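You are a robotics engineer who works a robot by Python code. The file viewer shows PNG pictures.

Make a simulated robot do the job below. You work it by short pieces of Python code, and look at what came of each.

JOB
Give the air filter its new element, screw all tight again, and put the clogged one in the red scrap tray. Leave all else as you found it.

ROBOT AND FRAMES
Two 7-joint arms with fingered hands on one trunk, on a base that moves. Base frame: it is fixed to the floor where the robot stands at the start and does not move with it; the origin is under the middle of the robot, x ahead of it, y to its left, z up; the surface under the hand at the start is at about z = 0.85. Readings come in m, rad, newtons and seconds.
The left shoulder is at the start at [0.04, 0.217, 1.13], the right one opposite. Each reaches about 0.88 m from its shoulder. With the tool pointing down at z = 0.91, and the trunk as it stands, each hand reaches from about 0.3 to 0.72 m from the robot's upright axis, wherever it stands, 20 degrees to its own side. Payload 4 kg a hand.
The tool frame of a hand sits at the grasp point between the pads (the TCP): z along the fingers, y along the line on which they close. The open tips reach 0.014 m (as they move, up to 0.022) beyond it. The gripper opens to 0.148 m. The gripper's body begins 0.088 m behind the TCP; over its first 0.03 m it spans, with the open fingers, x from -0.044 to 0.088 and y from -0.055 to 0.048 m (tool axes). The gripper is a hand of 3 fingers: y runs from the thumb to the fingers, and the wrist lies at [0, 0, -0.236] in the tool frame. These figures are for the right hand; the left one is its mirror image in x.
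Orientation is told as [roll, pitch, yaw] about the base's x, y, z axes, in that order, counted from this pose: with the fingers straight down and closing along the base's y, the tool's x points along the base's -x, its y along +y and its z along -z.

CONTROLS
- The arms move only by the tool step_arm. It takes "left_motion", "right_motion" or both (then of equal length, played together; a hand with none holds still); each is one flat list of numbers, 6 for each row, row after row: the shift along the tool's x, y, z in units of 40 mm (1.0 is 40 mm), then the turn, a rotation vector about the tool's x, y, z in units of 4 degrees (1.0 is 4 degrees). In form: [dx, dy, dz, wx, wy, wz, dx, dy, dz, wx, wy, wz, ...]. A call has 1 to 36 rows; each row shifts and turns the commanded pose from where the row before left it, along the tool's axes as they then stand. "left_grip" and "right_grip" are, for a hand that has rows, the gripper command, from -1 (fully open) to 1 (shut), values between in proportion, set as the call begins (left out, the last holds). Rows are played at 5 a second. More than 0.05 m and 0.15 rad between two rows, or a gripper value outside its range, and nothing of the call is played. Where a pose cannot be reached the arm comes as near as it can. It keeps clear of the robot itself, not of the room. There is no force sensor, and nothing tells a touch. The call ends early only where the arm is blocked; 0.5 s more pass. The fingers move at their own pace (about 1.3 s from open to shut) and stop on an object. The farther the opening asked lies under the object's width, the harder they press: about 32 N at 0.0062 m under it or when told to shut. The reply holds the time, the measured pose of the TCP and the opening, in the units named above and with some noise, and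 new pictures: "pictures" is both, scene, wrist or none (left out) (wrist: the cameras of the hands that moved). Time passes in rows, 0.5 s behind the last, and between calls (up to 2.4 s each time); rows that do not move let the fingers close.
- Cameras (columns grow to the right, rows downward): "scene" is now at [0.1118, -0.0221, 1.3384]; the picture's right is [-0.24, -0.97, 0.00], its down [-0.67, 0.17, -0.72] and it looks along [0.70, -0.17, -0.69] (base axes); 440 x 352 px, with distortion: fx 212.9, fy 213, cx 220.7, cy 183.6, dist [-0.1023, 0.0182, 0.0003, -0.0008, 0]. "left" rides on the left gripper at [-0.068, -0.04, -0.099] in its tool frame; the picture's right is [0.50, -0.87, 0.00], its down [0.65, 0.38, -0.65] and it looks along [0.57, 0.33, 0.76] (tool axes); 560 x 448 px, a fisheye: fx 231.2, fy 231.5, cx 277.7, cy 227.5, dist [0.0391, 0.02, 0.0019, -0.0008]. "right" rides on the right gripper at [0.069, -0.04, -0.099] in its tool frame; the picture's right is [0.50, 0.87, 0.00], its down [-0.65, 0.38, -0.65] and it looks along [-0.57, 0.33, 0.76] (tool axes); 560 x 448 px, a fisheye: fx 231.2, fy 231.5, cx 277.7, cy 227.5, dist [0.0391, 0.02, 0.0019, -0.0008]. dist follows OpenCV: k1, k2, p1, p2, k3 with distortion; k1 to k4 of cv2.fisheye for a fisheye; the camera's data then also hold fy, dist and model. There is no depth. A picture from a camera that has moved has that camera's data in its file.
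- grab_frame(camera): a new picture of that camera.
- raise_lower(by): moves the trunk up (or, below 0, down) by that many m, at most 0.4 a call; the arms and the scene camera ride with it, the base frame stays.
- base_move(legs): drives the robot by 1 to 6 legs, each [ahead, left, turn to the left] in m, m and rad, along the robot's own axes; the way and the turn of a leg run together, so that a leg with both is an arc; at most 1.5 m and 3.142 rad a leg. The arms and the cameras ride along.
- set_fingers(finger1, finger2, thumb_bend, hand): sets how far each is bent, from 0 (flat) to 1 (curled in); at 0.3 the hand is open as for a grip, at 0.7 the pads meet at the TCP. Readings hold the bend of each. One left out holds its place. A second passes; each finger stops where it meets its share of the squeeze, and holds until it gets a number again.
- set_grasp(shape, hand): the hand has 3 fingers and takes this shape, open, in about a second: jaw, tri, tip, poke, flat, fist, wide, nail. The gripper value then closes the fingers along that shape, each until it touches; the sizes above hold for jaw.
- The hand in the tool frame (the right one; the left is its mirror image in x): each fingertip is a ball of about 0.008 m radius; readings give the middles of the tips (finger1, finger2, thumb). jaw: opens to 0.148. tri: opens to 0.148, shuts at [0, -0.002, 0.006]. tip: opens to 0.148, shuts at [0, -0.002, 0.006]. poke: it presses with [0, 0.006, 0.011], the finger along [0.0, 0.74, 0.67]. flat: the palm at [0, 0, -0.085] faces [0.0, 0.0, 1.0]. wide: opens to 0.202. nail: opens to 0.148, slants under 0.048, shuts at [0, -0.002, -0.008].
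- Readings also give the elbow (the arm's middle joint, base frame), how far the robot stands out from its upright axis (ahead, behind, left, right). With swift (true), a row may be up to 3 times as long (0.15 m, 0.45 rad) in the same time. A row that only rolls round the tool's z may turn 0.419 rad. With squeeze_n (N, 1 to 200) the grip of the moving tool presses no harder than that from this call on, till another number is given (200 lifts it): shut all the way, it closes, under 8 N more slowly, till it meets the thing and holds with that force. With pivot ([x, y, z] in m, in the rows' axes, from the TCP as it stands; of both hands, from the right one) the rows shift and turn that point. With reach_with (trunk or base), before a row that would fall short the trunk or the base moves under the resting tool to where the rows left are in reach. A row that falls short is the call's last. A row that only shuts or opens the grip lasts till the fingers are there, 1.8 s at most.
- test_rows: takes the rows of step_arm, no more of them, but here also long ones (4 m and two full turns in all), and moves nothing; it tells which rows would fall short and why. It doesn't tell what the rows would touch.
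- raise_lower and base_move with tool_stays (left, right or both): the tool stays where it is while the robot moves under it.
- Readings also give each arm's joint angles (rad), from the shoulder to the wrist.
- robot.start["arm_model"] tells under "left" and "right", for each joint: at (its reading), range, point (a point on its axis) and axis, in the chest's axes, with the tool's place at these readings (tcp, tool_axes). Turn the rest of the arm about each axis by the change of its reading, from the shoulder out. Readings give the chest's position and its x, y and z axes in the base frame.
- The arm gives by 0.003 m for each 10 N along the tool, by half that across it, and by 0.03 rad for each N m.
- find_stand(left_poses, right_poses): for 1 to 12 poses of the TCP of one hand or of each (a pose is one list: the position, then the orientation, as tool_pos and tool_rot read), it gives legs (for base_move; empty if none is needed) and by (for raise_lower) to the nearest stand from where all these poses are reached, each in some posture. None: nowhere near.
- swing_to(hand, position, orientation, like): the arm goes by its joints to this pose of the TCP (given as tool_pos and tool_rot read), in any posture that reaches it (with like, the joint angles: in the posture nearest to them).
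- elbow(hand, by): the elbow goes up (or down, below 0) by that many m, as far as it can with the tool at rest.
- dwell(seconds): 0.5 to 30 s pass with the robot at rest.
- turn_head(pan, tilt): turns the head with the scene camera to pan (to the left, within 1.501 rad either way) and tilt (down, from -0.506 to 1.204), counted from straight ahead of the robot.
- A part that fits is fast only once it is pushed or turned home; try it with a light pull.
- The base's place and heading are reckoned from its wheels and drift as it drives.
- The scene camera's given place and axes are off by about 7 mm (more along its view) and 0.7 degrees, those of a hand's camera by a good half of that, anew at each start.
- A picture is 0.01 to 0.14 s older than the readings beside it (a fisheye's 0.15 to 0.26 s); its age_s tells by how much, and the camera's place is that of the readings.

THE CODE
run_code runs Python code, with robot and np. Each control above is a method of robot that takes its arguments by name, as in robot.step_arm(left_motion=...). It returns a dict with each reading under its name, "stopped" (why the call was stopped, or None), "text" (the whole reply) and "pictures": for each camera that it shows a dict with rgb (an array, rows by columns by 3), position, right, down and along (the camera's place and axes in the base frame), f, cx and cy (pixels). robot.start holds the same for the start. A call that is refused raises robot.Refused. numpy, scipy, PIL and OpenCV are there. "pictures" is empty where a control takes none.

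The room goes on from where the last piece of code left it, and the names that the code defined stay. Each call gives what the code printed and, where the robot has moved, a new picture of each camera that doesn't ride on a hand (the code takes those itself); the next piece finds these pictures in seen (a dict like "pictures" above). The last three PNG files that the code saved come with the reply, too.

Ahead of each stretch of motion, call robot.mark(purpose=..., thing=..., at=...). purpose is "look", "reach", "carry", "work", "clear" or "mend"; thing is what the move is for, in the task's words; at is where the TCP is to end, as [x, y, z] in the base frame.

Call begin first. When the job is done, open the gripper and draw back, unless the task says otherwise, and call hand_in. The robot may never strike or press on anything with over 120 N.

Request:
begin()

```text
The code runs in /workdir/runs/start0.
t: 0.0
left_tool_pos: [0.5122, 0.1186, 1.102]
left_tool_rot: [-0.001, -0.001, 0.0]
left_grip_width: 0.1481
left_shape: jaw
left_bend: [0.3, 0.3, 0.3]
left_fingertips: [[-0.0717, 0.0411, 0.0064], [0.0703, 0.0407, 0.0051], [0.0001, -0.0828, 0.0062]]
left_joint angles: [2.091, 0.424, -1.73, 1.464, -1.813, 2.073, -1.244]
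left_elbow: [0.3413, 0.3392, 1.2958]
right_tool_pos: [0.4043, -0.2053, 1.1245]
right_tool_rot: [0.0, 0.002, 0.001]
right_grip_width: 0.1477
right_shape: jaw
right_bend: [0.3, 0.3, 0.3]
right_fingertips: [[0.0711, 0.0407, 0.0056], [-0.0717, 0.0413, 0.0055], [-0.0002, -0.0823, 0.0062]]
right_joint angles: [2.0, 0.745, -1.358, 1.906, -2.051, 2.478, 1.885]
right_elbow: [0.2989, -0.4419, 1.2558]
trunk travel left (down, up): [-0.3, 0.206]
robot x, y, heading: [0.0015, -0.0014, -0.003]
stands out: [0.607, 0.276, 0.411, 0.513]
chest position: [0.0053, -0.001, 1.1283]
chest axes: [[1.0, 0.0, -0.0045], [0.0, 1.0, 0.0005], [0.0045, -0.0005, 1.0]]
head pan, tilt: [-0.244, 0.761]
at 0 s; pictures: scene
```

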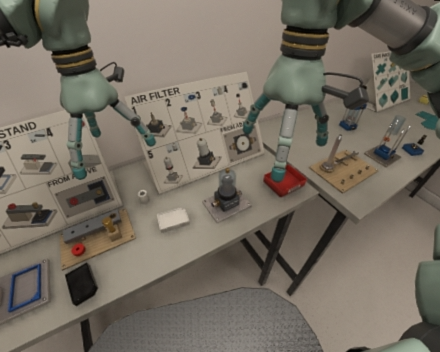

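```python
import numpy as np, cv2
from PIL import Image
print(robot.start.keys())
print(robot.start['arm_model'])
def save(p, name, s=1, crop=None):
    im = p['rgb'] if isinstance(p, dict) else p
    if crop is not None:
        x0,y0,x1,y1 = crop
        im = im[y0:y1, x0:x1]
    im = cv2.resize(np.ascontiguousarray(im), None, fx=s, fy=s, interpolation=cv2.INTER_CUBIC)
    Image.fromarray(im).save(name)
r = robot.grab_frame(camera='scene')
print(r['text'])
p = r['pictures']['scene']
print({k:v for k,v in p.items() if k!='rgb'})
save(p,'s.png',3)
r = robot.grab_frame(camera='left'); pl = r['pictures']['left']; save(pl,'l.png',2)
r = robot.grab_frame(camera='right'); pr = r['pictures']['right']; save(pr,'r.png',2)
print({k:v for k,v in pr.items() if k!='rgb'})
```

```text
dict_keys(['stopped', 'text', 't', 'left_tool_pos', 'left_tool_rot', 'left_grip_width', 'left_shape', 'left_bend', 'left_fingertips', 'left_joint angles', 'left_elbow', 'right_tool_pos', 'right_tool_rot', 'right_grip_width', 'right_shape', 'right_bend', 'right_fingertips', 'right_joint angles', 'right_elbow', 'trunk travel left (down, up)', 'robot x, y, heading', 'stands out', 'chest position', 'chest axes', 'head pan, tilt', 'pictures', 'arm_model'])
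{'left': {'at': [2.09003, 0.42394, -1.72892, 1.46451, -1.81375, 2.07275, -1.24372], 'range': [[-1.15192, 2.96706], [-0.40143, 2.56563], [-2.56563, 2.56563], [0.03491, 2.51327], [-2.86234, 2.86234], [-2.86234, 2.86234], [-3.00197, 3.00197]], 'point': [[0.0349, 0.147, 0.0009], [0.0349, 0.2172, 0.0009], [0.1214, 0.2623, 0.0508], [0.3361, 0.3405, 0.1693], [0.4038, 0.28, 0.193], [0.5005, 0.1191, 0.2148], [0.5009, 0.1191, 0.1598]], 'axis': [[0.0, -1.0, 0.0005], [-0.5002, 0.0005, 0.8659], [-0.7892, -0.4116, -0.4557], [0.4379, 0.1431, -0.8876], [-0.5118, 0.8513, -0.1153], [0.274, 0.8203, 0.5021], [-0.0083, 0.0005, 1.0]], 'slides': [False, False, False, False, False, False, False], 'tcp': [0.5024, 0.119, -0.0209], 'tool_axes': [[-1.0, 0.0, -0.0083], [0.0, 1.0, -0.0005], [0.0083, -0.0005, -1.0]]}, 'right': {'at': [1.9998, 0.74543, -1.35734, 1.90607, -2.05111, 2.47819, 1.88548], 'range': [[-1.15192, 2.96706], [-0.40143, 2.56563], [-2.56563, 2.56563], [0.03491, 2.51327], [-2.86234, 2.86234], [-2.86234, 2.86234], [-3.00197, 3.00197]], 'point': [[0.0349, -0.1458, 0.0011], [0.0349, -0.216, 0.0011], [0.1079, -0.2903, 0.035], [0.2938, -0.442, 0.1281], [0.3413, -0.3741, 0.172], [0.3913, -0.2038, 0.2367], [0.3917, -0.2038, 0.1817]], 'axis': [[0.0, -1.0, 0.0005], [0.4202, -0.0005, -0.9075], [0.6668, -0.6781, 0.3091], [-0.5411, -0.1553, 0.8265], [0.2645, 0.9015, 0.3425], [-0.2642, 0.8232, -0.5024], [0.0079, -0.0002, -1.0]], 'slides': [False, False, False, False, False, False, False], 'tcp': [0.3931, -0.2038, 0.001], 'tool_axes': [[-1.0, -0.0003, -0.0079], [-0.0003, 1.0, -0.0002], [0.0079, -0.0002, -1.0]]}}
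taken
{'position': array([ 0.1118, -0.0221,  1.3384]), 'right': array([-2.424e-01, -9.702e-01,  6.000e-04]), 'down': array([-0.6729,  0.1677, -0.7204]), 'along': array([ 0.6989, -0.175 , -0.6935]), 'f': 212.9, 'cx': 220.7, 'cy': 183.6, 'fy': 213.0, 'dist': array([-0.1023,  0.0182,  0.0003, -0.0008,  0.    ]), 'model': 'radial', 'age_s': 0.03}
{'position': array([ 0.3361, -0.2446,  1.2252]), 'right': array([-5.000e-01,  8.661e-01,  2.000e-04]), 'down': array([0.6556, 0.3784, 0.6535]), 'along': array([ 0.5658,  0.3268, -0.757 ]), 'f': 231.2, 'cx': 277.7, 'cy': 227.5, 'fy': 231.5, 'dist': array([ 0.0391,  0.02  ,  0.0019, -0.0008]), 'model': 'fisheye', 'age_s': 0.161}
at 0 s; pictures: s.png, l.png, r.png
```

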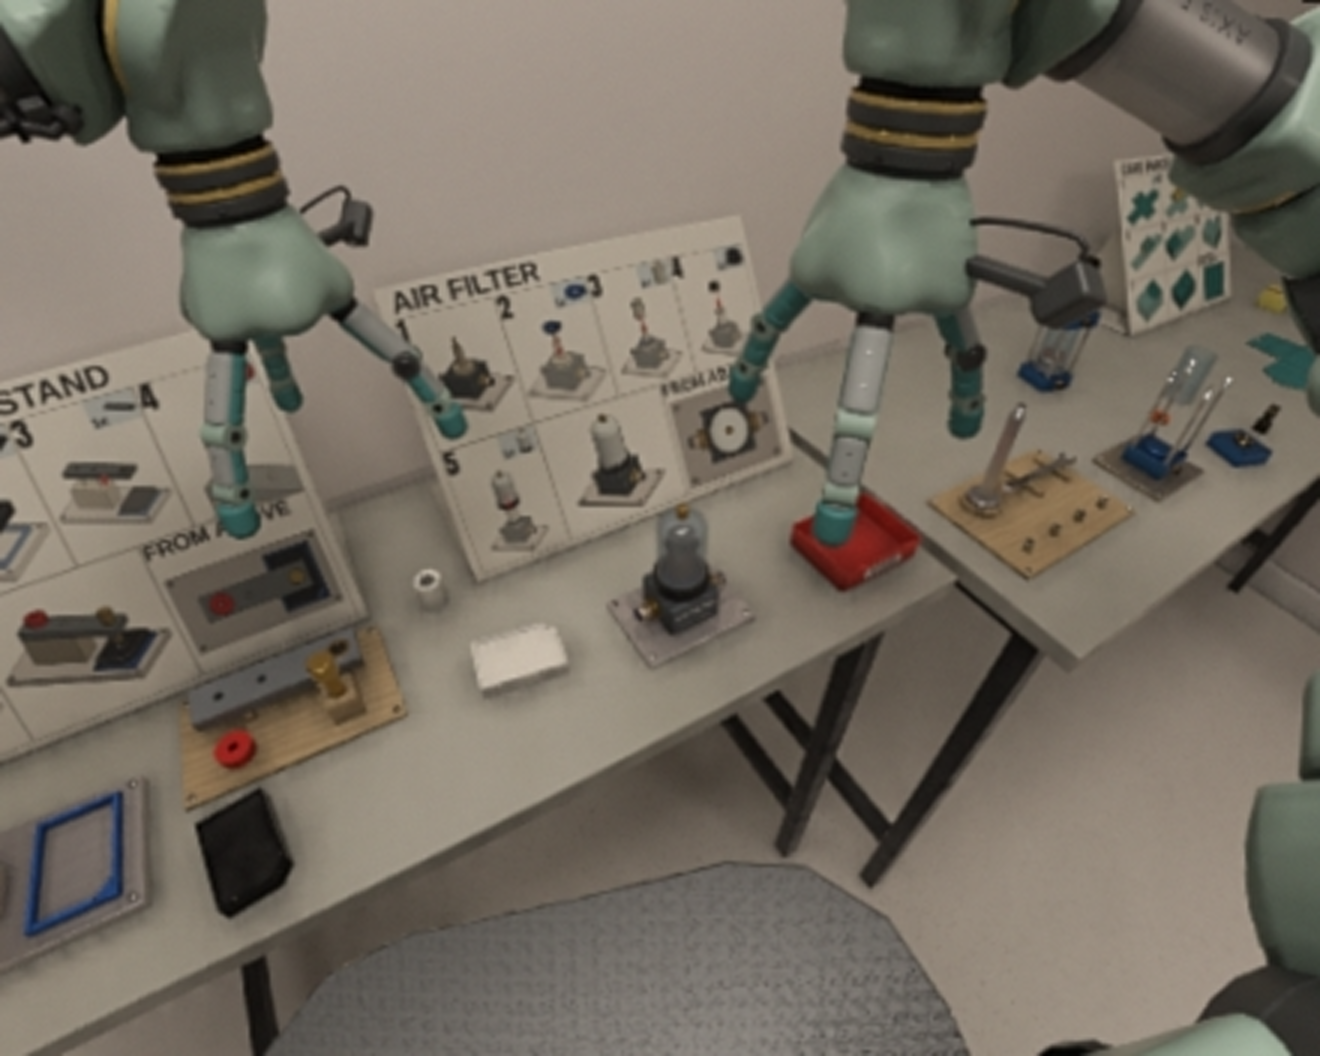

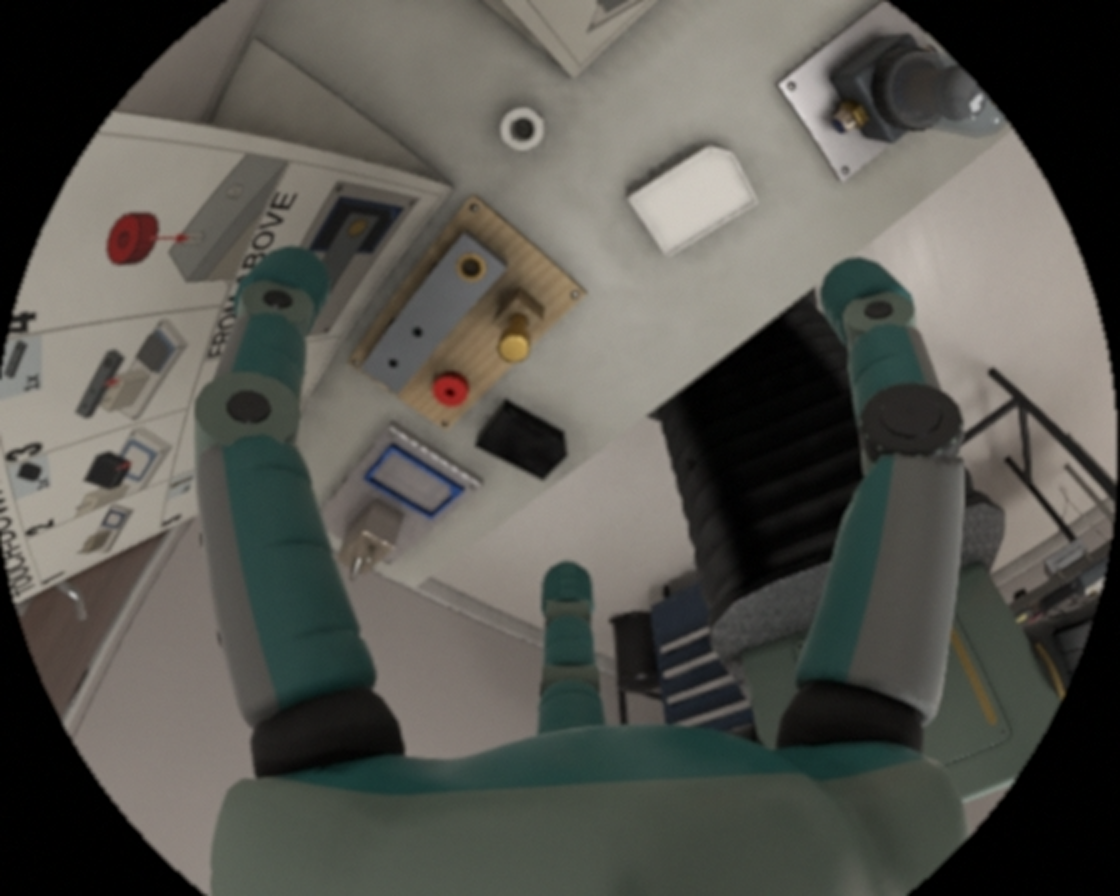

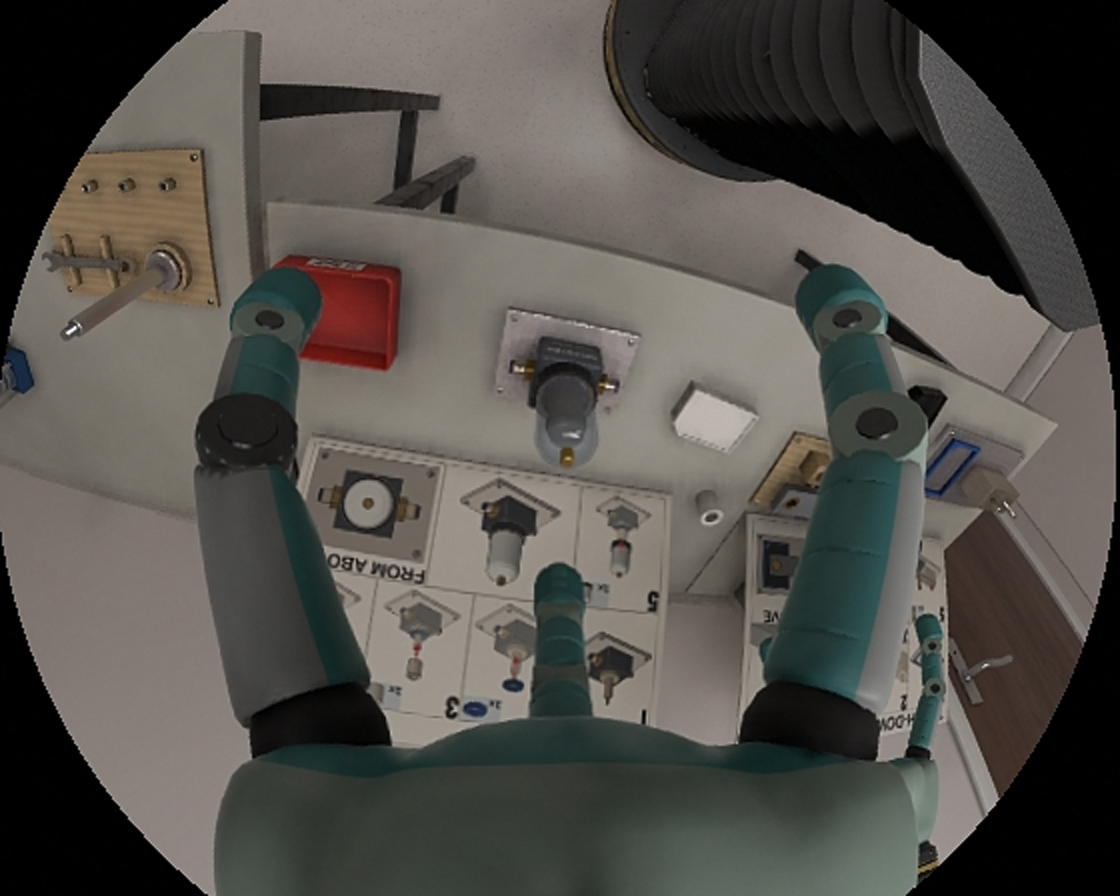

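```python
def avg(cam, n=8):
    ps=[robot.grab_frame(camera=cam)['pictures'][cam] for _ in range(n)]
    p=dict(ps[-1]); p['rgb']=np.clip(np.mean([q['rgb'].astype(float) for q in ps],0),0,255).astype(np.uint8)
    p['position']=np.mean([q['position'] for q in ps],0)
    for k in ('right','down','along'):
        v=np.mean([q[k] for q in ps],0); p[k]=v/np.linalg.norm(v)
    return p
S0=avg('scene'); L0=avg('left'); R0=avg('right')
save(S0,'s.png',8,(120,65,275,230))
im=R0['rgb'][140:370,140:380][::-1,::-1]
save(im,'r.png',5)
save(L0,'l.png',5,(230,0,520,140))
```

```text
at 0 s; pictures: s.png, r.png, l.png
```

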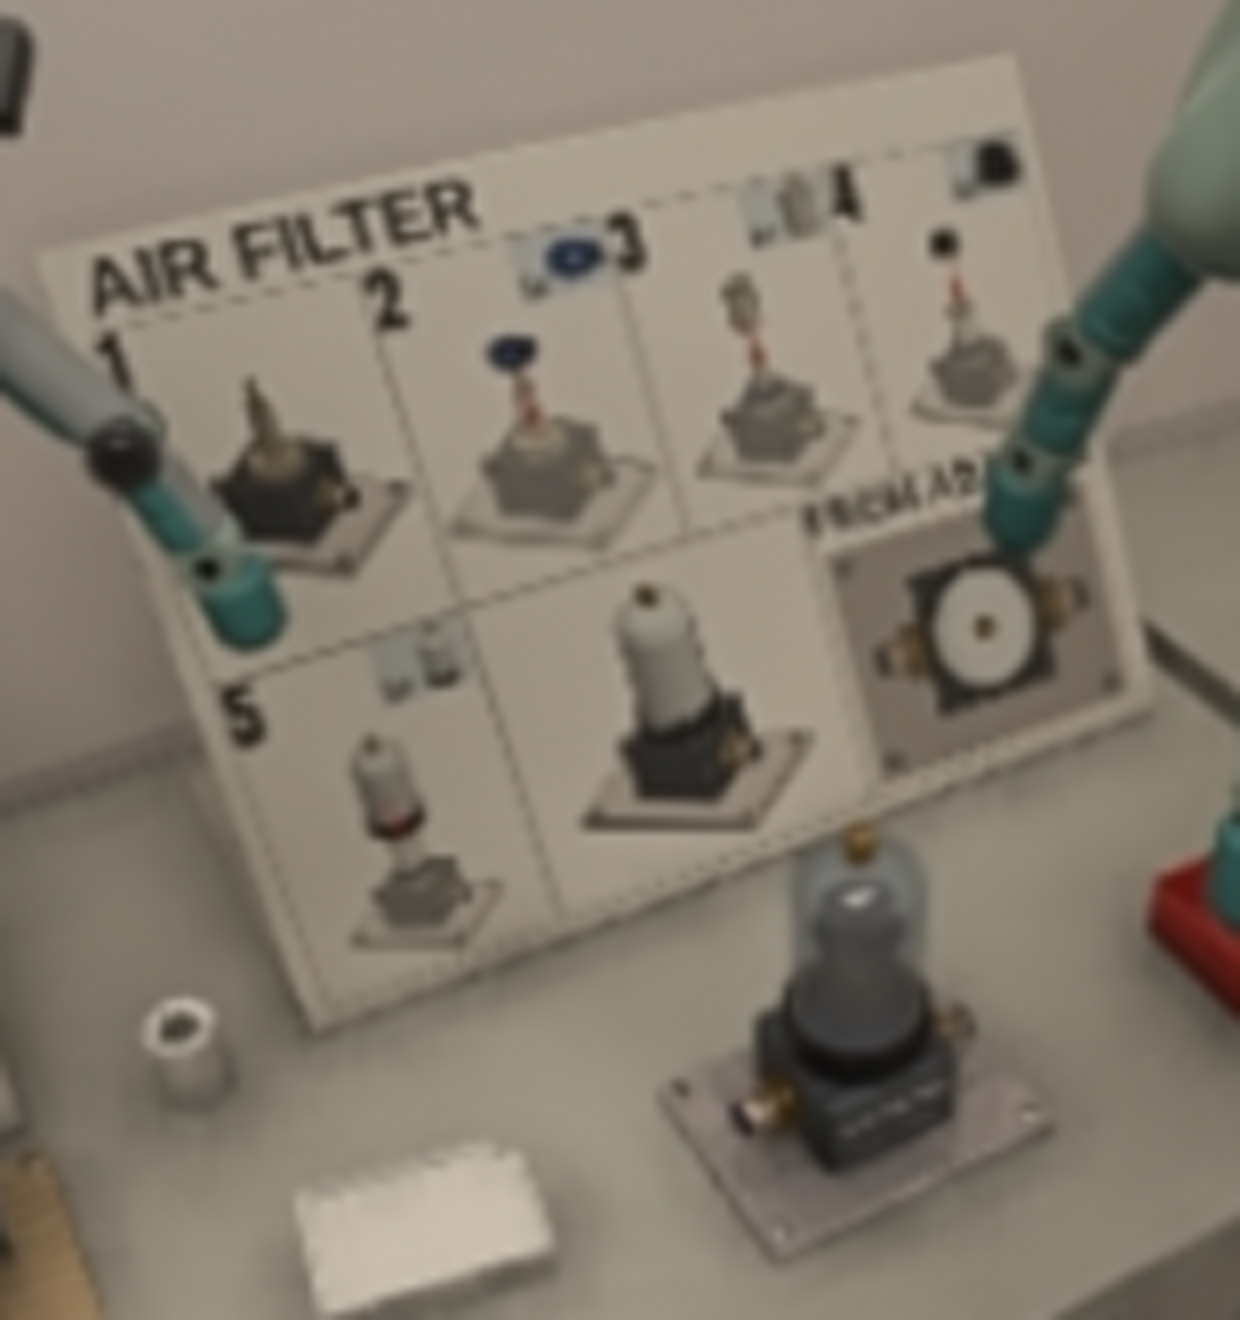

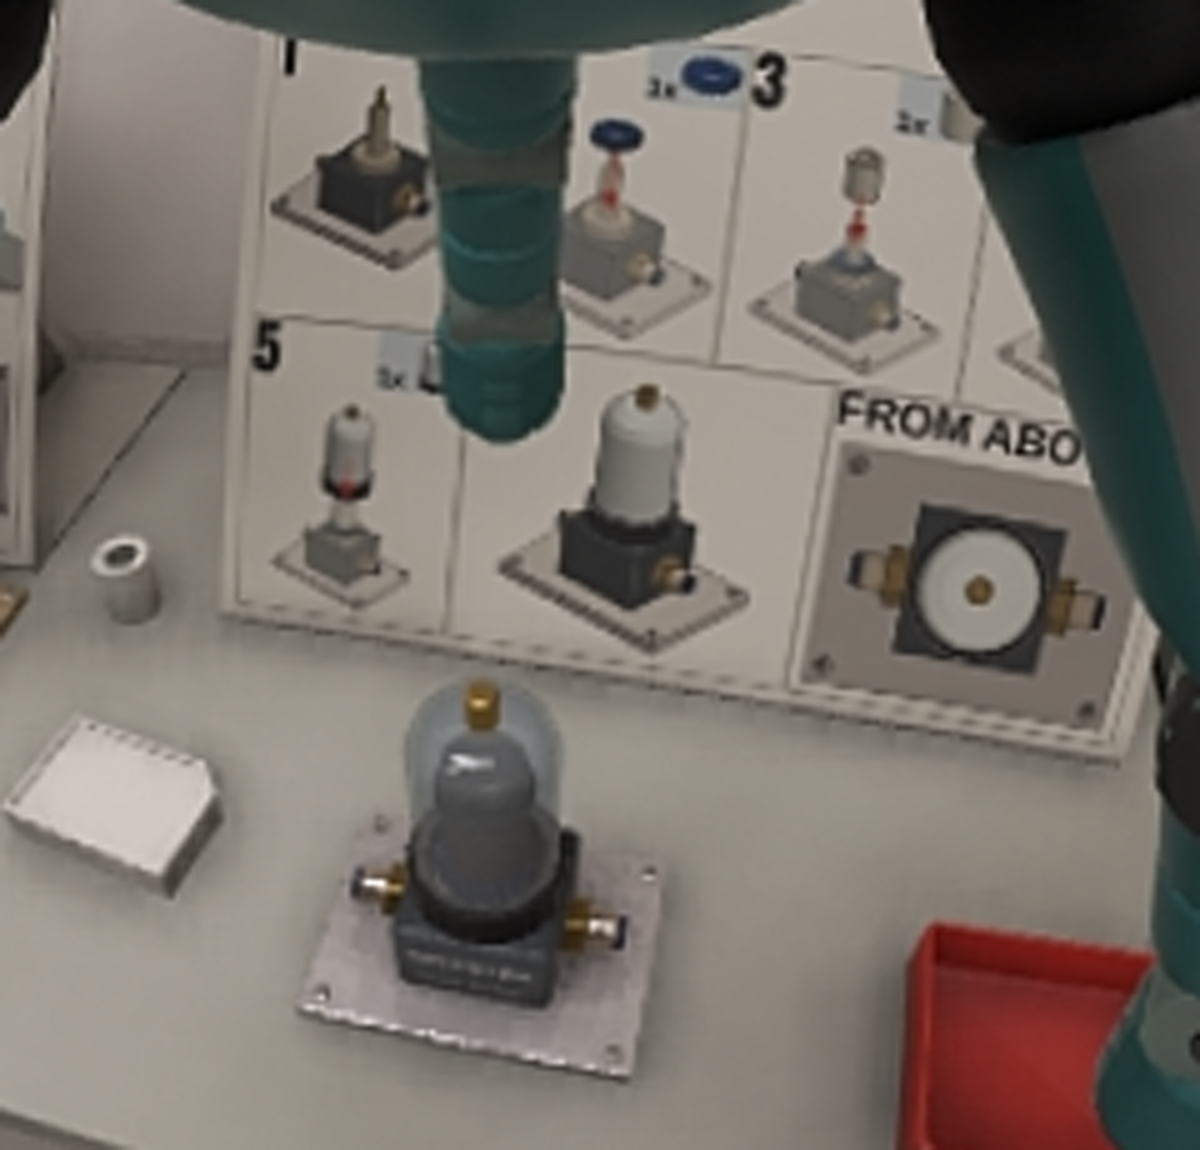

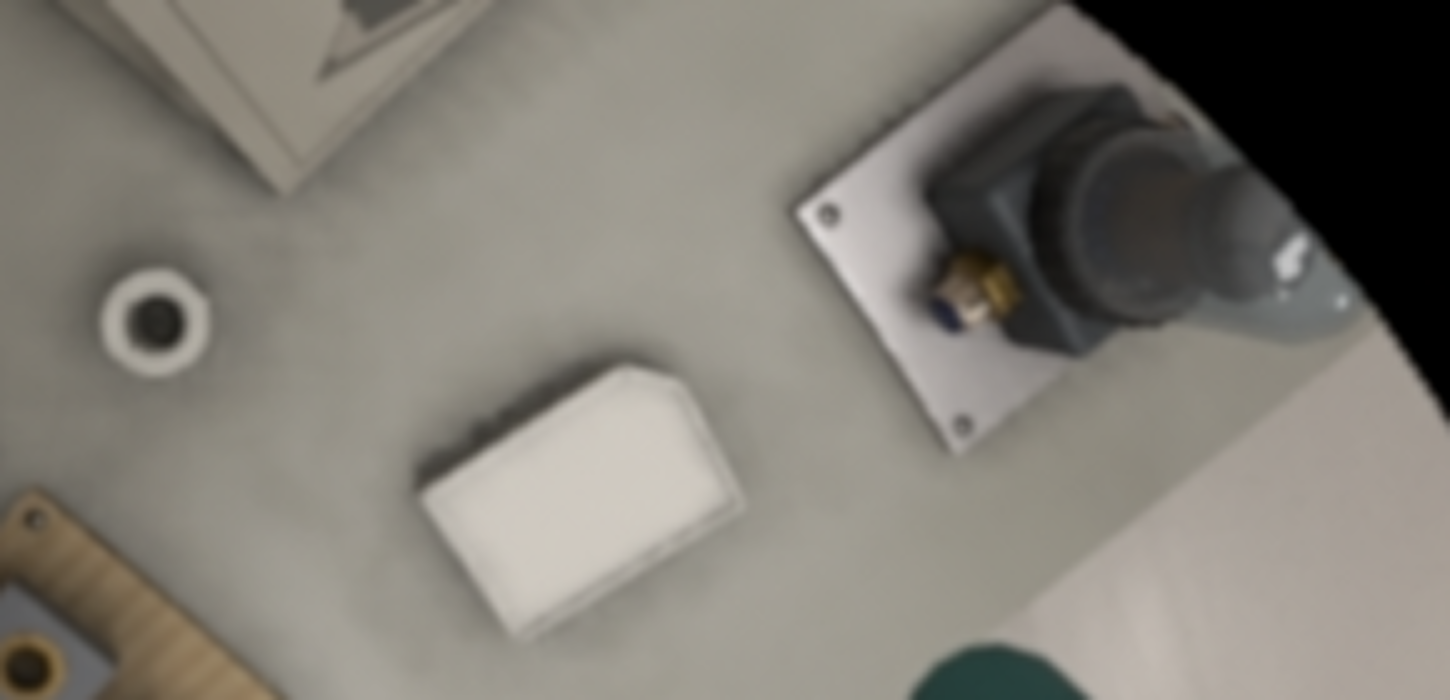

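```python
from scipy.spatial.transform import Rotation as Rot
from scipy.optimize import least_squares
def Kmat(p): return np.array([[p['f'],0,p['cx']],[0,p['fy'],p['cy']],[0,0,1.]])
def camR(p):
    M=np.stack([p['right'],p['down'],p['along']],1)
    u,s,vt=np.linalg.svd(M); return u@vt
def ray(p,uv):
    uv=np.array(uv,float).reshape(1,1,2)
    if p['model']=='fisheye':
        x=(uv[0,0,0]-p['cx'])/p['f']; y=(uv[0,0,1]-p['cy'])/p['fy']
        td=np.hypot(x,y); k=p['dist']; t=td
        for _ in range(20):
            t=td/(1+k[0]*t**2+k[1]*t**4+k[2]*t**6+k[3]*t**8)
        d=np.array([np.sin(t)*x/max(td,1e-9),np.sin(t)*y/max(td,1e-9),np.cos(t)])
    else:
        n=cv2.undistortPointsIter(uv,Kmat(p),np.array(p['dist']),None,None,(3,50,1e-9))[0,0]
        d=np.array([n[0],n[1],1.]); d/=np.linalg.norm(d)
    return np.array(p['position']), camR(p)@d
def proj(p,X):
    X=np.atleast_2d(np.array(X,float)); c=(X-p['position'])@camR(p)
    if p['model']=='fisheye':
        r=np.hypot(c[:,0],c[:,1]); t=np.arctan2(r,c[:,2]); k=p['dist']
        td=t*(1+k[0]*t**2+k[1]*t**4+k[2]*t**6+k[3]*t**8)
        s=td/np.maximum(r,1e-12)
        uv=np.stack([p['f']*c[:,0]*s+p['cx'],p['fy']*c[:,1]*s+p['cy']],1)
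    else:
        uv=cv2.projectPoints(c.reshape(-1,1,3),np.zeros(3),np.zeros(3),Kmat(p),np.array(p['dist']))[0].reshape(-1,2)
    return uv if len(uv)>1 else uv[0]
def onz(p,uv,z):
    o,d=ray(p,uv); return o+d*(z-o[2])/d[2]
def tri(obs):
    A=np.zeros((3,3)); b=np.zeros(3)
    for p,uv in obs:
        o,d=ray(p,uv); M=np.eye(3)-np.outer(d,d); A+=M; b+=M@o
    X=np.linalg.solve(A,b)
    return X,[np.round(proj(p,X)-np.array(uv),2) for p,uv in obs]
np.set_printoptions(precision=4,suppress=True,linewidth=160)
def us(x,y): return (120+(x+.5)/8-.5, 65+(y+.5)/8-.5)
def ur(x,y): return (379-((x+.5)/5-.5), 369-((y+.5)/5-.5))
def ul(x,y): return (230+(x+.5)/5-.5, (y+.5)/5-.5)
print('screw far-left',tri([(S0,us(682,1088)),(R0,ur(381,823)),(L0,ul(828,213))]))
print('screw near-left',tri([(S0,us(780,1232)),(R0,ur(321,993)),(L0,ul(962,426))]))
print('screw near-right',tri([(S0,us(1030,1112)),(R0,ur(614,1053))]))
print('drain top',tri([(S0,us(860,835)),(R0,ur(482,693))]))
print('new el top',tri([(S0,us(179,1029)),(R0,ur(121,556)),(L0,ul(156,322))]))
print('white box corner',tri([(R0,ur(7,805)),(L0,ul(522,638))]))
print('sheet corner',tri([(S0,us(317,1030)),(R0,ur(222,615)),(L0,ul(285,192))]))
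for nm,uv in dict(a=(797/3,540/3),b=(845/3,575/3),c=(918/3,538/3),d=(865/3,497/3)).items(): print(nm,onz(S0,uv,0.88))
for uv in [(0,1020/3),(950/3,575/3),(400/3,865/3)]: print('edge',onz(S0,uv,0.85))
```

```text
screw far-left (array([ 0.532 , -0.0771,  0.8641]), [array([-0.53, -0.23]), array([-0.85, -0.41]), array([0.15, 0.84])])
screw near-left (array([ 0.46  , -0.0983,  0.8634]), [array([-0.28, -0.47]), array([-0.28, -0.76]), array([-0.25,  0.37])])
screw near-right (array([ 0.4878, -0.1976,  0.868 ]), [array([-0.62, -0.62]), array([-0.15, -1.51])])
drain top (array([ 0.5081, -0.137 ,  0.9946]), [array([-0.3 , -0.55]), array([ 0.06, -1.19])])
new el top (array([0.5834, 0.1008, 0.8862]), [array([-0.24,  0.25]), array([-0.86,  0.48]), array([0.42, 1.07])])
white box corner (array([0.4574, 0.0554, 0.8719]), [array([-0.29,  0.04]), array([-0.07,  0.39])])
sheet corner (array([0.5965, 0.0551, 0.8597]), [array([-0.4 ,  0.47]), array([-1.14,  0.8 ]), array([0.74, 1.16])])
a [ 0.5552 -0.2804  0.88  ]
b [ 0.4953 -0.3076  0.88  ]
c [ 0.5264 -0.4099  0.88  ]
d [ 0.6038 -0.3857  0.88  ]
edge [0.2686 0.3994 0.85  ]
edge [ 0.4919 -0.4392  0.85  ]
edge [0.322  0.1275 0.85  ]
at 0 s; pictures: none, as the robot has not moved
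```

```python
r=robot.grab_frame(camera='right'); print(r.keys()); print(r['pictures']['right'].keys())
ps=[robot.grab_frame(camera='right')['pictures']['right'] for _ in range(6)]
for q in ps: print(q['position'],q['along'],q['right'])
print('sheet corner R',tri([(S0,us(1150,712)),(R0,ur(1118,765))]))
R_REF=np.diag([-1.,1,-1])
def rpy2R(rpy): return Rot.from_euler('xyz',rpy).as_matrix()@R_REF
def R2rpy(R): return Rot.from_matrix(R@R_REF.T).as_euler('xyz')
def Ryaw(y): return rpy2R([0,0,y])
for pose in ([0.51,-0.137,0.95,0,0,-1.0],[0.583,0.10,0.88,0,0,0],[0.545,-0.345,0.89,0,0,0]):
    print(robot.find_stand(right_poses=[pose])['text'])
import inspect
print([m for m in dir(robot) if not m.startswith('_')])
```

```text
dict_keys(['stopped', 'text', 'taken', 'pictures'])
dict_keys(['position', 'right', 'down', 'along', 'f', 'cx', 'cy', 'fy', 'dist', 'model', 'age_s', 'rgb'])
[ 0.3361 -0.2446  1.2252] [ 0.5658  0.3268 -0.757 ] [-0.5     0.8661  0.0002]
[ 0.3361 -0.2446  1.2252] [ 0.5658  0.3268 -0.757 ] [-0.5     0.8661  0.0002]
[ 0.3361 -0.2446  1.2252] [ 0.5658  0.3268 -0.757 ] [-0.5     0.8661  0.0002]
[ 0.3361 -0.2446  1.2252] [ 0.5658  0.3268 -0.757 ] [-0.5     0.8661  0.0002]
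[ 0.3361 -0.2446  1.2252] [ 0.5658  0.3268 -0.757 ] [-0.5     0.8661  0.0002]
[ 0.3361 -0.2446  1.2252] [ 0.5658  0.3268 -0.757 ] [-0.5     0.8661  0.0002]
sheet corner R (array([ 0.6914, -0.3278,  0.8803]), [array([-0.17, -0.28]), array([ 0.01, -0.59])])
legs: []
by: 0.0
legs: [[0.075, 0.0, 0.0], [0.0, 0.0, 0.262]]
by: 0.0
legs: []
by: 0.0
['Refused', 'start']
at 0 s; pictures: scene
```

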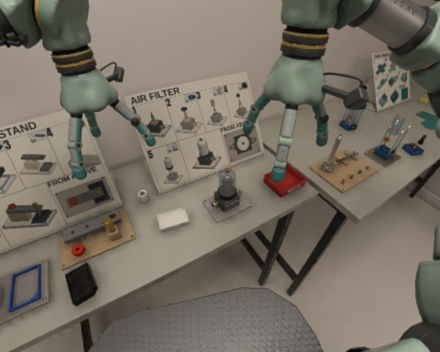

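```python
AM=robot.start['arm_model']
def fk(side,q,chest_p,chest_R,all_pts=False):
    m=AM[side]; R=np.eye(3); t=np.zeros(3); pts=[]
    for i in range(7):
        a=np.array(m['axis'][i]); a=a/np.linalg.norm(a); p=np.array(m['point'][i])
        Ri=Rot.from_rotvec(a*(q[i]-m['at'][i])).as_matrix()
        pts.append(chest_p+chest_R@(R@p+t))
        t=R@(p-Ri@p)+t; R=R@Ri
    P=chest_p+chest_R@(R@np.array(m['tcp'])+t); T=chest_R@R@np.array(m['tool_axes']).T
    return (P,T,pts) if all_pts else (P,T)
st=robot.start
cp=np.array(st['chest position']); cR=np.array(st['chest axes']).T
print(fk('right',st['right_joint angles'],cp,cR))
def ik(side,P,T,q0,cp,cR):
    rg=np.array(AM[side]['range'])
    def f(q):
        p,t=fk(side,q,cp,cR)
        return np.r_[(p-P)*100,Rot.from_matrix(t@T.T).as_rotvec()*30,(q-q0)[:6]*0.03]
    s=least_squares(f,np.clip(q0,rg[:,0]+.01,rg[:,1]-.01),bounds=(rg[:,0],rg[:,1]))
    return s.x,np.linalg.norm(s.fun[:6])
for h,fw in ((0.26,0),(0.26,0.03),(0.35,0.0)):
    Rh=Rot.from_euler('z',h).as_matrix(); cp2=Rh@(cp+[fw,0,0]); cR2=Rh@cR
    print('heading',h,fw)
    for P in ([0.51,-0.137,0.95],[0.51,-0.137,1.06],[0.583,0.10,0.87],[0.545,-0.345,0.89],[0.45,-0.03,0.91]):
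        q,e=ik('right',np.array(P),Ryaw(0),np.array(st['right_joint angles']),cp2,cR2); print(P,q,round(e,3))
print(robot.find_stand(right_poses=[[0.51,-0.137,0.95,0,0,0],[0.51,-0.137,1.06,0,0,0],[0.583,0.10,0.87,0,0,0],[0.545,-0.345,0.89,0,0,0]])['text'])
print('left board corner',tri([(S0,(367/3,618/3)),(L0,(452/2,188/2))]))
save(S0,'s.png',6,(30,80,190,260))
```

```text
(array([ 0.3984, -0.2047,  1.1273]), array([[-1.    , -0.001 ,  0.0032],
       [-0.001 ,  1.    , -0.0002],
       [-0.0032, -0.0002, -1.    ]]))
heading 0.26 0
[0.51, -0.137, 0.95] [ 1.6132  0.897  -1.4419  1.9209 -2.2193  2.1221  2.1326] 0.0
[0.51, -0.137, 1.06] [ 1.8655  0.8478 -1.4467  1.8004 -2.1745  2.3602  1.9543] 0.0
[0.583, 0.1, 0.87] [ 1.4867  0.2032 -1.4873  1.1559 -2.3087  1.9503  2.143 ] 0.0
[0.545, -0.345, 0.89] [ 1.5399  1.2848 -1.5424  1.703  -2.1953  1.9111  1.6332] 0.0
[0.45, -0.03, 0.91] [ 1.518   0.6418 -1.4437  2.0431 -2.261   2.063   2.5337] 0.0
heading 0.26 0.03
[0.51, -0.137, 0.95] [ 1.6123  0.9449 -1.4317  2.0419 -2.1992  2.1215  2.2074] 0.0
[0.51, -0.137, 1.06] [ 1.867   0.8946 -1.4171  1.919  -2.1419  2.3692  2.0285] 0.0
[0.583, 0.1, 0.87] [ 1.4781  0.2611 -1.4867  1.3359 -2.3149  1.9646  2.257 ] 0.0
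[0.545, -0.345, 0.89] [ 1.5664  1.3625 -1.5769  1.8153 -2.183   1.8972  1.6749] 0.0
[0.45, -0.03, 0.91] [ 1.5131  0.6614 -1.437   2.1588 -2.2524  2.0672  2.6278] 0.0
heading 0.35 0.0
[0.51, -0.137, 0.95] [ 1.6235  1.0289 -1.4494  1.9974 -2.2035  2.1177  2.1705] 0.0
[0.51, -0.137, 1.06] [ 1.8896  0.9728 -1.4547  1.8755 -2.1773  2.3899  1.9769] 0.0
[0.583, 0.1, 0.87] [ 1.4792  0.343  -1.4799  1.2831 -2.3102  1.9581  2.2158] 0.0
[0.545, -0.345, 0.89] [ 1.5948  1.4288 -1.6097  1.7651 -2.1753  1.8894  1.652 ] 0.0
[0.45, -0.03, 0.91] [ 1.5159  0.7585 -1.4397  2.1215 -2.2486  2.057   2.5893] 0.0
legs: [[0.075, 0.0, 0.0], [0.0, 0.0, 0.262]]
by: 0.0
left board corner (array([0.5758, 0.1669, 0.8555]), [array([-0.13,  0.01]), array([ 0.19, -0.17])])
at 0 s; pictures: scene, s.png
```

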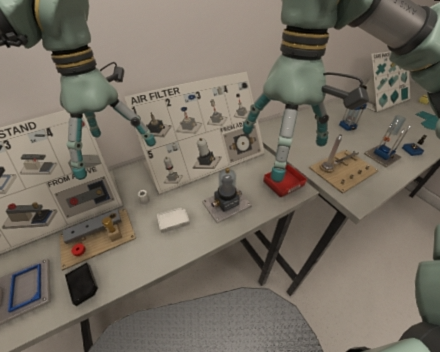

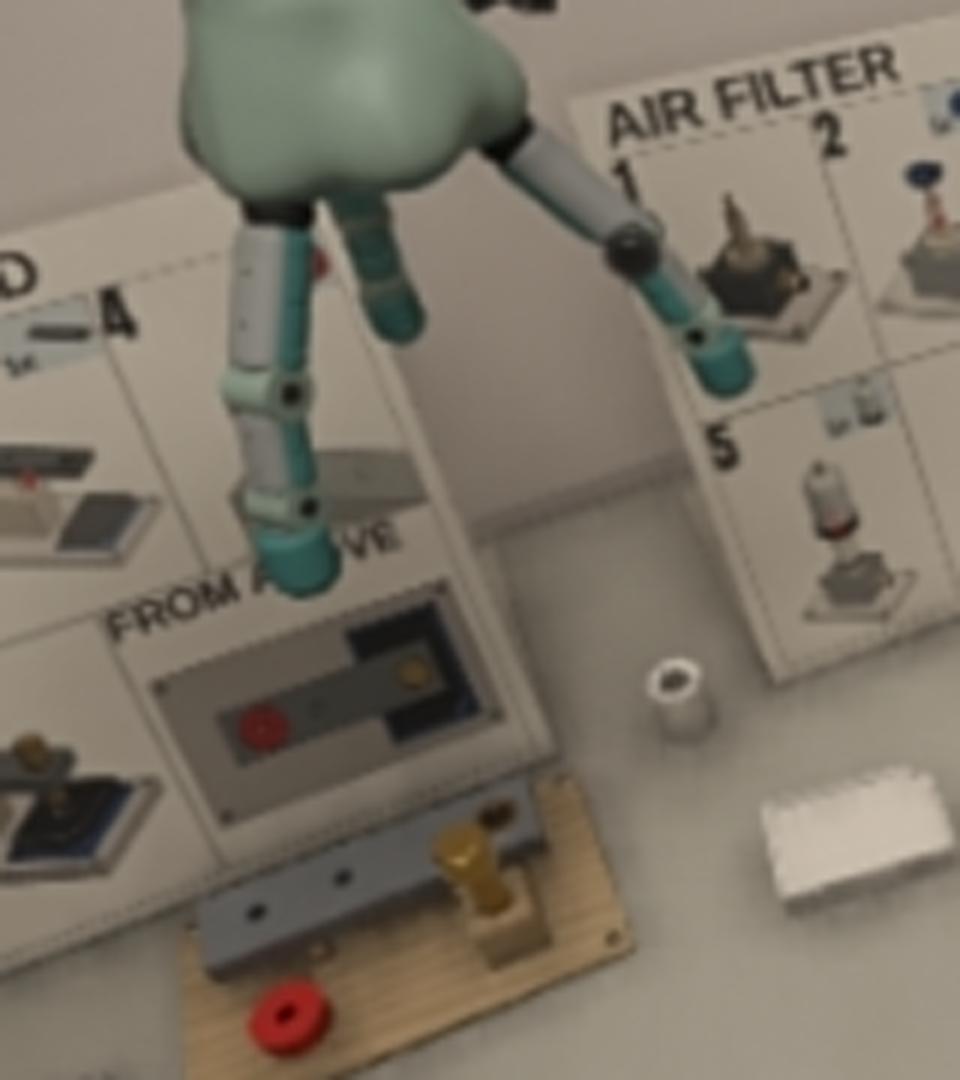

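```python
robot.mark(purpose='reach',thing='air filter (face the table so all parts are in reach)',at=[0.474,-0.077,1.124])
r=robot.base_move(legs=[[0.03,0.0,0.28]])
print(r['text']); last=r
S1=avg('scene'); R1=avg('right'); L1=avg('left')
print({k:v for k,v in R1.items() if k!='rgb'})
save(R1,'r.png',2)
```

```text
t: 1.8
left_tool_pos: [0.4906, 0.2568, 1.1018]
left_tool_rot: [0.002, 0.003, 0.276]
left_grip_width: 0.1481
left_shape: jaw
left_bend: [0.3, 0.3, 0.3]
left_fingertips: [[-0.0717, 0.0411, 0.0064], [0.0703, 0.0407, 0.0051], [0.0001, -0.0828, 0.0062]]
left_joint angles: [2.089, 0.422, -1.73, 1.463, -1.813, 2.073, -1.246]
left_elbow: [0.2661, 0.4233, 1.2987]
right_tool_pos: [0.4736, -0.0835, 1.125]
right_tool_rot: [0.002, 0.003, 0.274]
right_grip_width: 0.1477
right_shape: jaw
right_bend: [0.3, 0.3, 0.3]
right_fingertips: [[0.0711, 0.0407, 0.0056], [-0.0717, 0.0413, 0.0055], [-0.0002, -0.0823, 0.0062]]
right_joint angles: [2.0, 0.745, -1.358, 1.904, -2.051, 2.478, 1.883]
right_elbow: [0.437, -0.3408, 1.2539]
trunk travel left (down, up): [-0.3, 0.206]
robot x, y, heading: [0.0266, 0.0037, 0.275]
stands out: [0.608, 0.276, 0.411, 0.513]
chest position: [0.0335, 0.0052, 1.1284]
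chest axes: [[0.9624, 0.2715, -0.0051], [-0.2715, 0.9624, 0.0002], [0.005, 0.0012, 1.0]]
head pan, tilt: [-0.244, 0.761]
{'position': array([ 0.4193, -0.14  ,  1.2249]), 'right': array([-0.7168,  0.6973,  0.0024]), 'down': array([0.5301, 0.5427, 0.6516]), 'along': array([ 0.453 ,  0.4684, -0.7586]), 'f': 231.2, 'cx': 277.7, 'cy': 227.5, 'fy': 231.5, 'dist': array([ 0.0391,  0.02  ,  0.0019, -0.0008]), 'model': 'fisheye', 'age_s': 0.163}
at 2 s; pictures: scene, r.png
```

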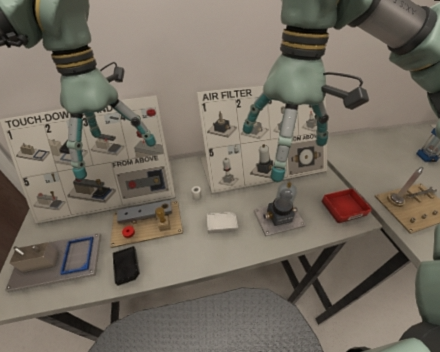

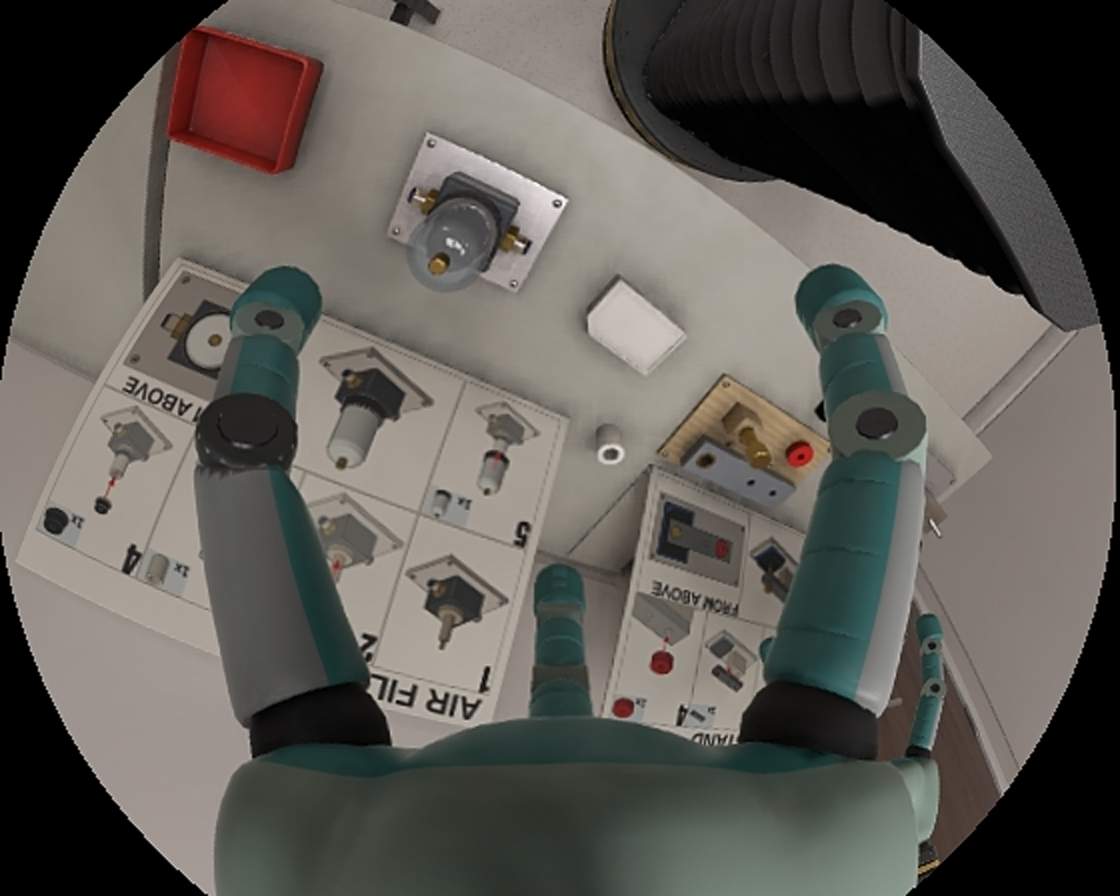

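```python
def virt(p,target,half,size=900,up=(0,0,1)):
    # virtual pinhole view from camera p toward target; half = half width in m at the target distance
    o=np.array(p['position']); a=np.array(target,float)-o; D=np.linalg.norm(a); a/=D
    rt=np.cross(a,up); rt/=np.linalg.norm(rt); dn=np.cross(a,rt)
    f=size/2/(half/D); c=(size-1)/2
    u,v=np.meshgrid(np.arange(size),np.arange(size))
    d=a+((u-c)/f)[...,None]*rt+((v-c)/f)[...,None]*dn
    uv=proj(p,o+d.reshape(-1,3)).reshape(size,size,2).astype(np.float32)
    im=cv2.remap(p['rgb'],uv[...,0],uv[...,1],cv2.INTER_CUBIC)
    return dict(rgb=im,position=o,right=rt,down=dn,along=a,f=f,fy=f,cx=c,cy=c,dist=np.zeros(5),model='radial')
def gam(im,g=0.7): return (255*(im/255.)**g).astype(np.uint8)
v=virt(R1,[0.51,-0.137,0.92],0.085,1000,up=(1,0,0)); save(gam(v['rgb']),'a.png')
save(gam(R1['rgb'][190:300,10:110][::-1,::-1]),'b.png',9)
save(gam(R1['rgb'][160:340,140:290][::-1,::-1]),'c.png',6)
```

```text
at 2 s; pictures: a.png, b.png, c.png
```

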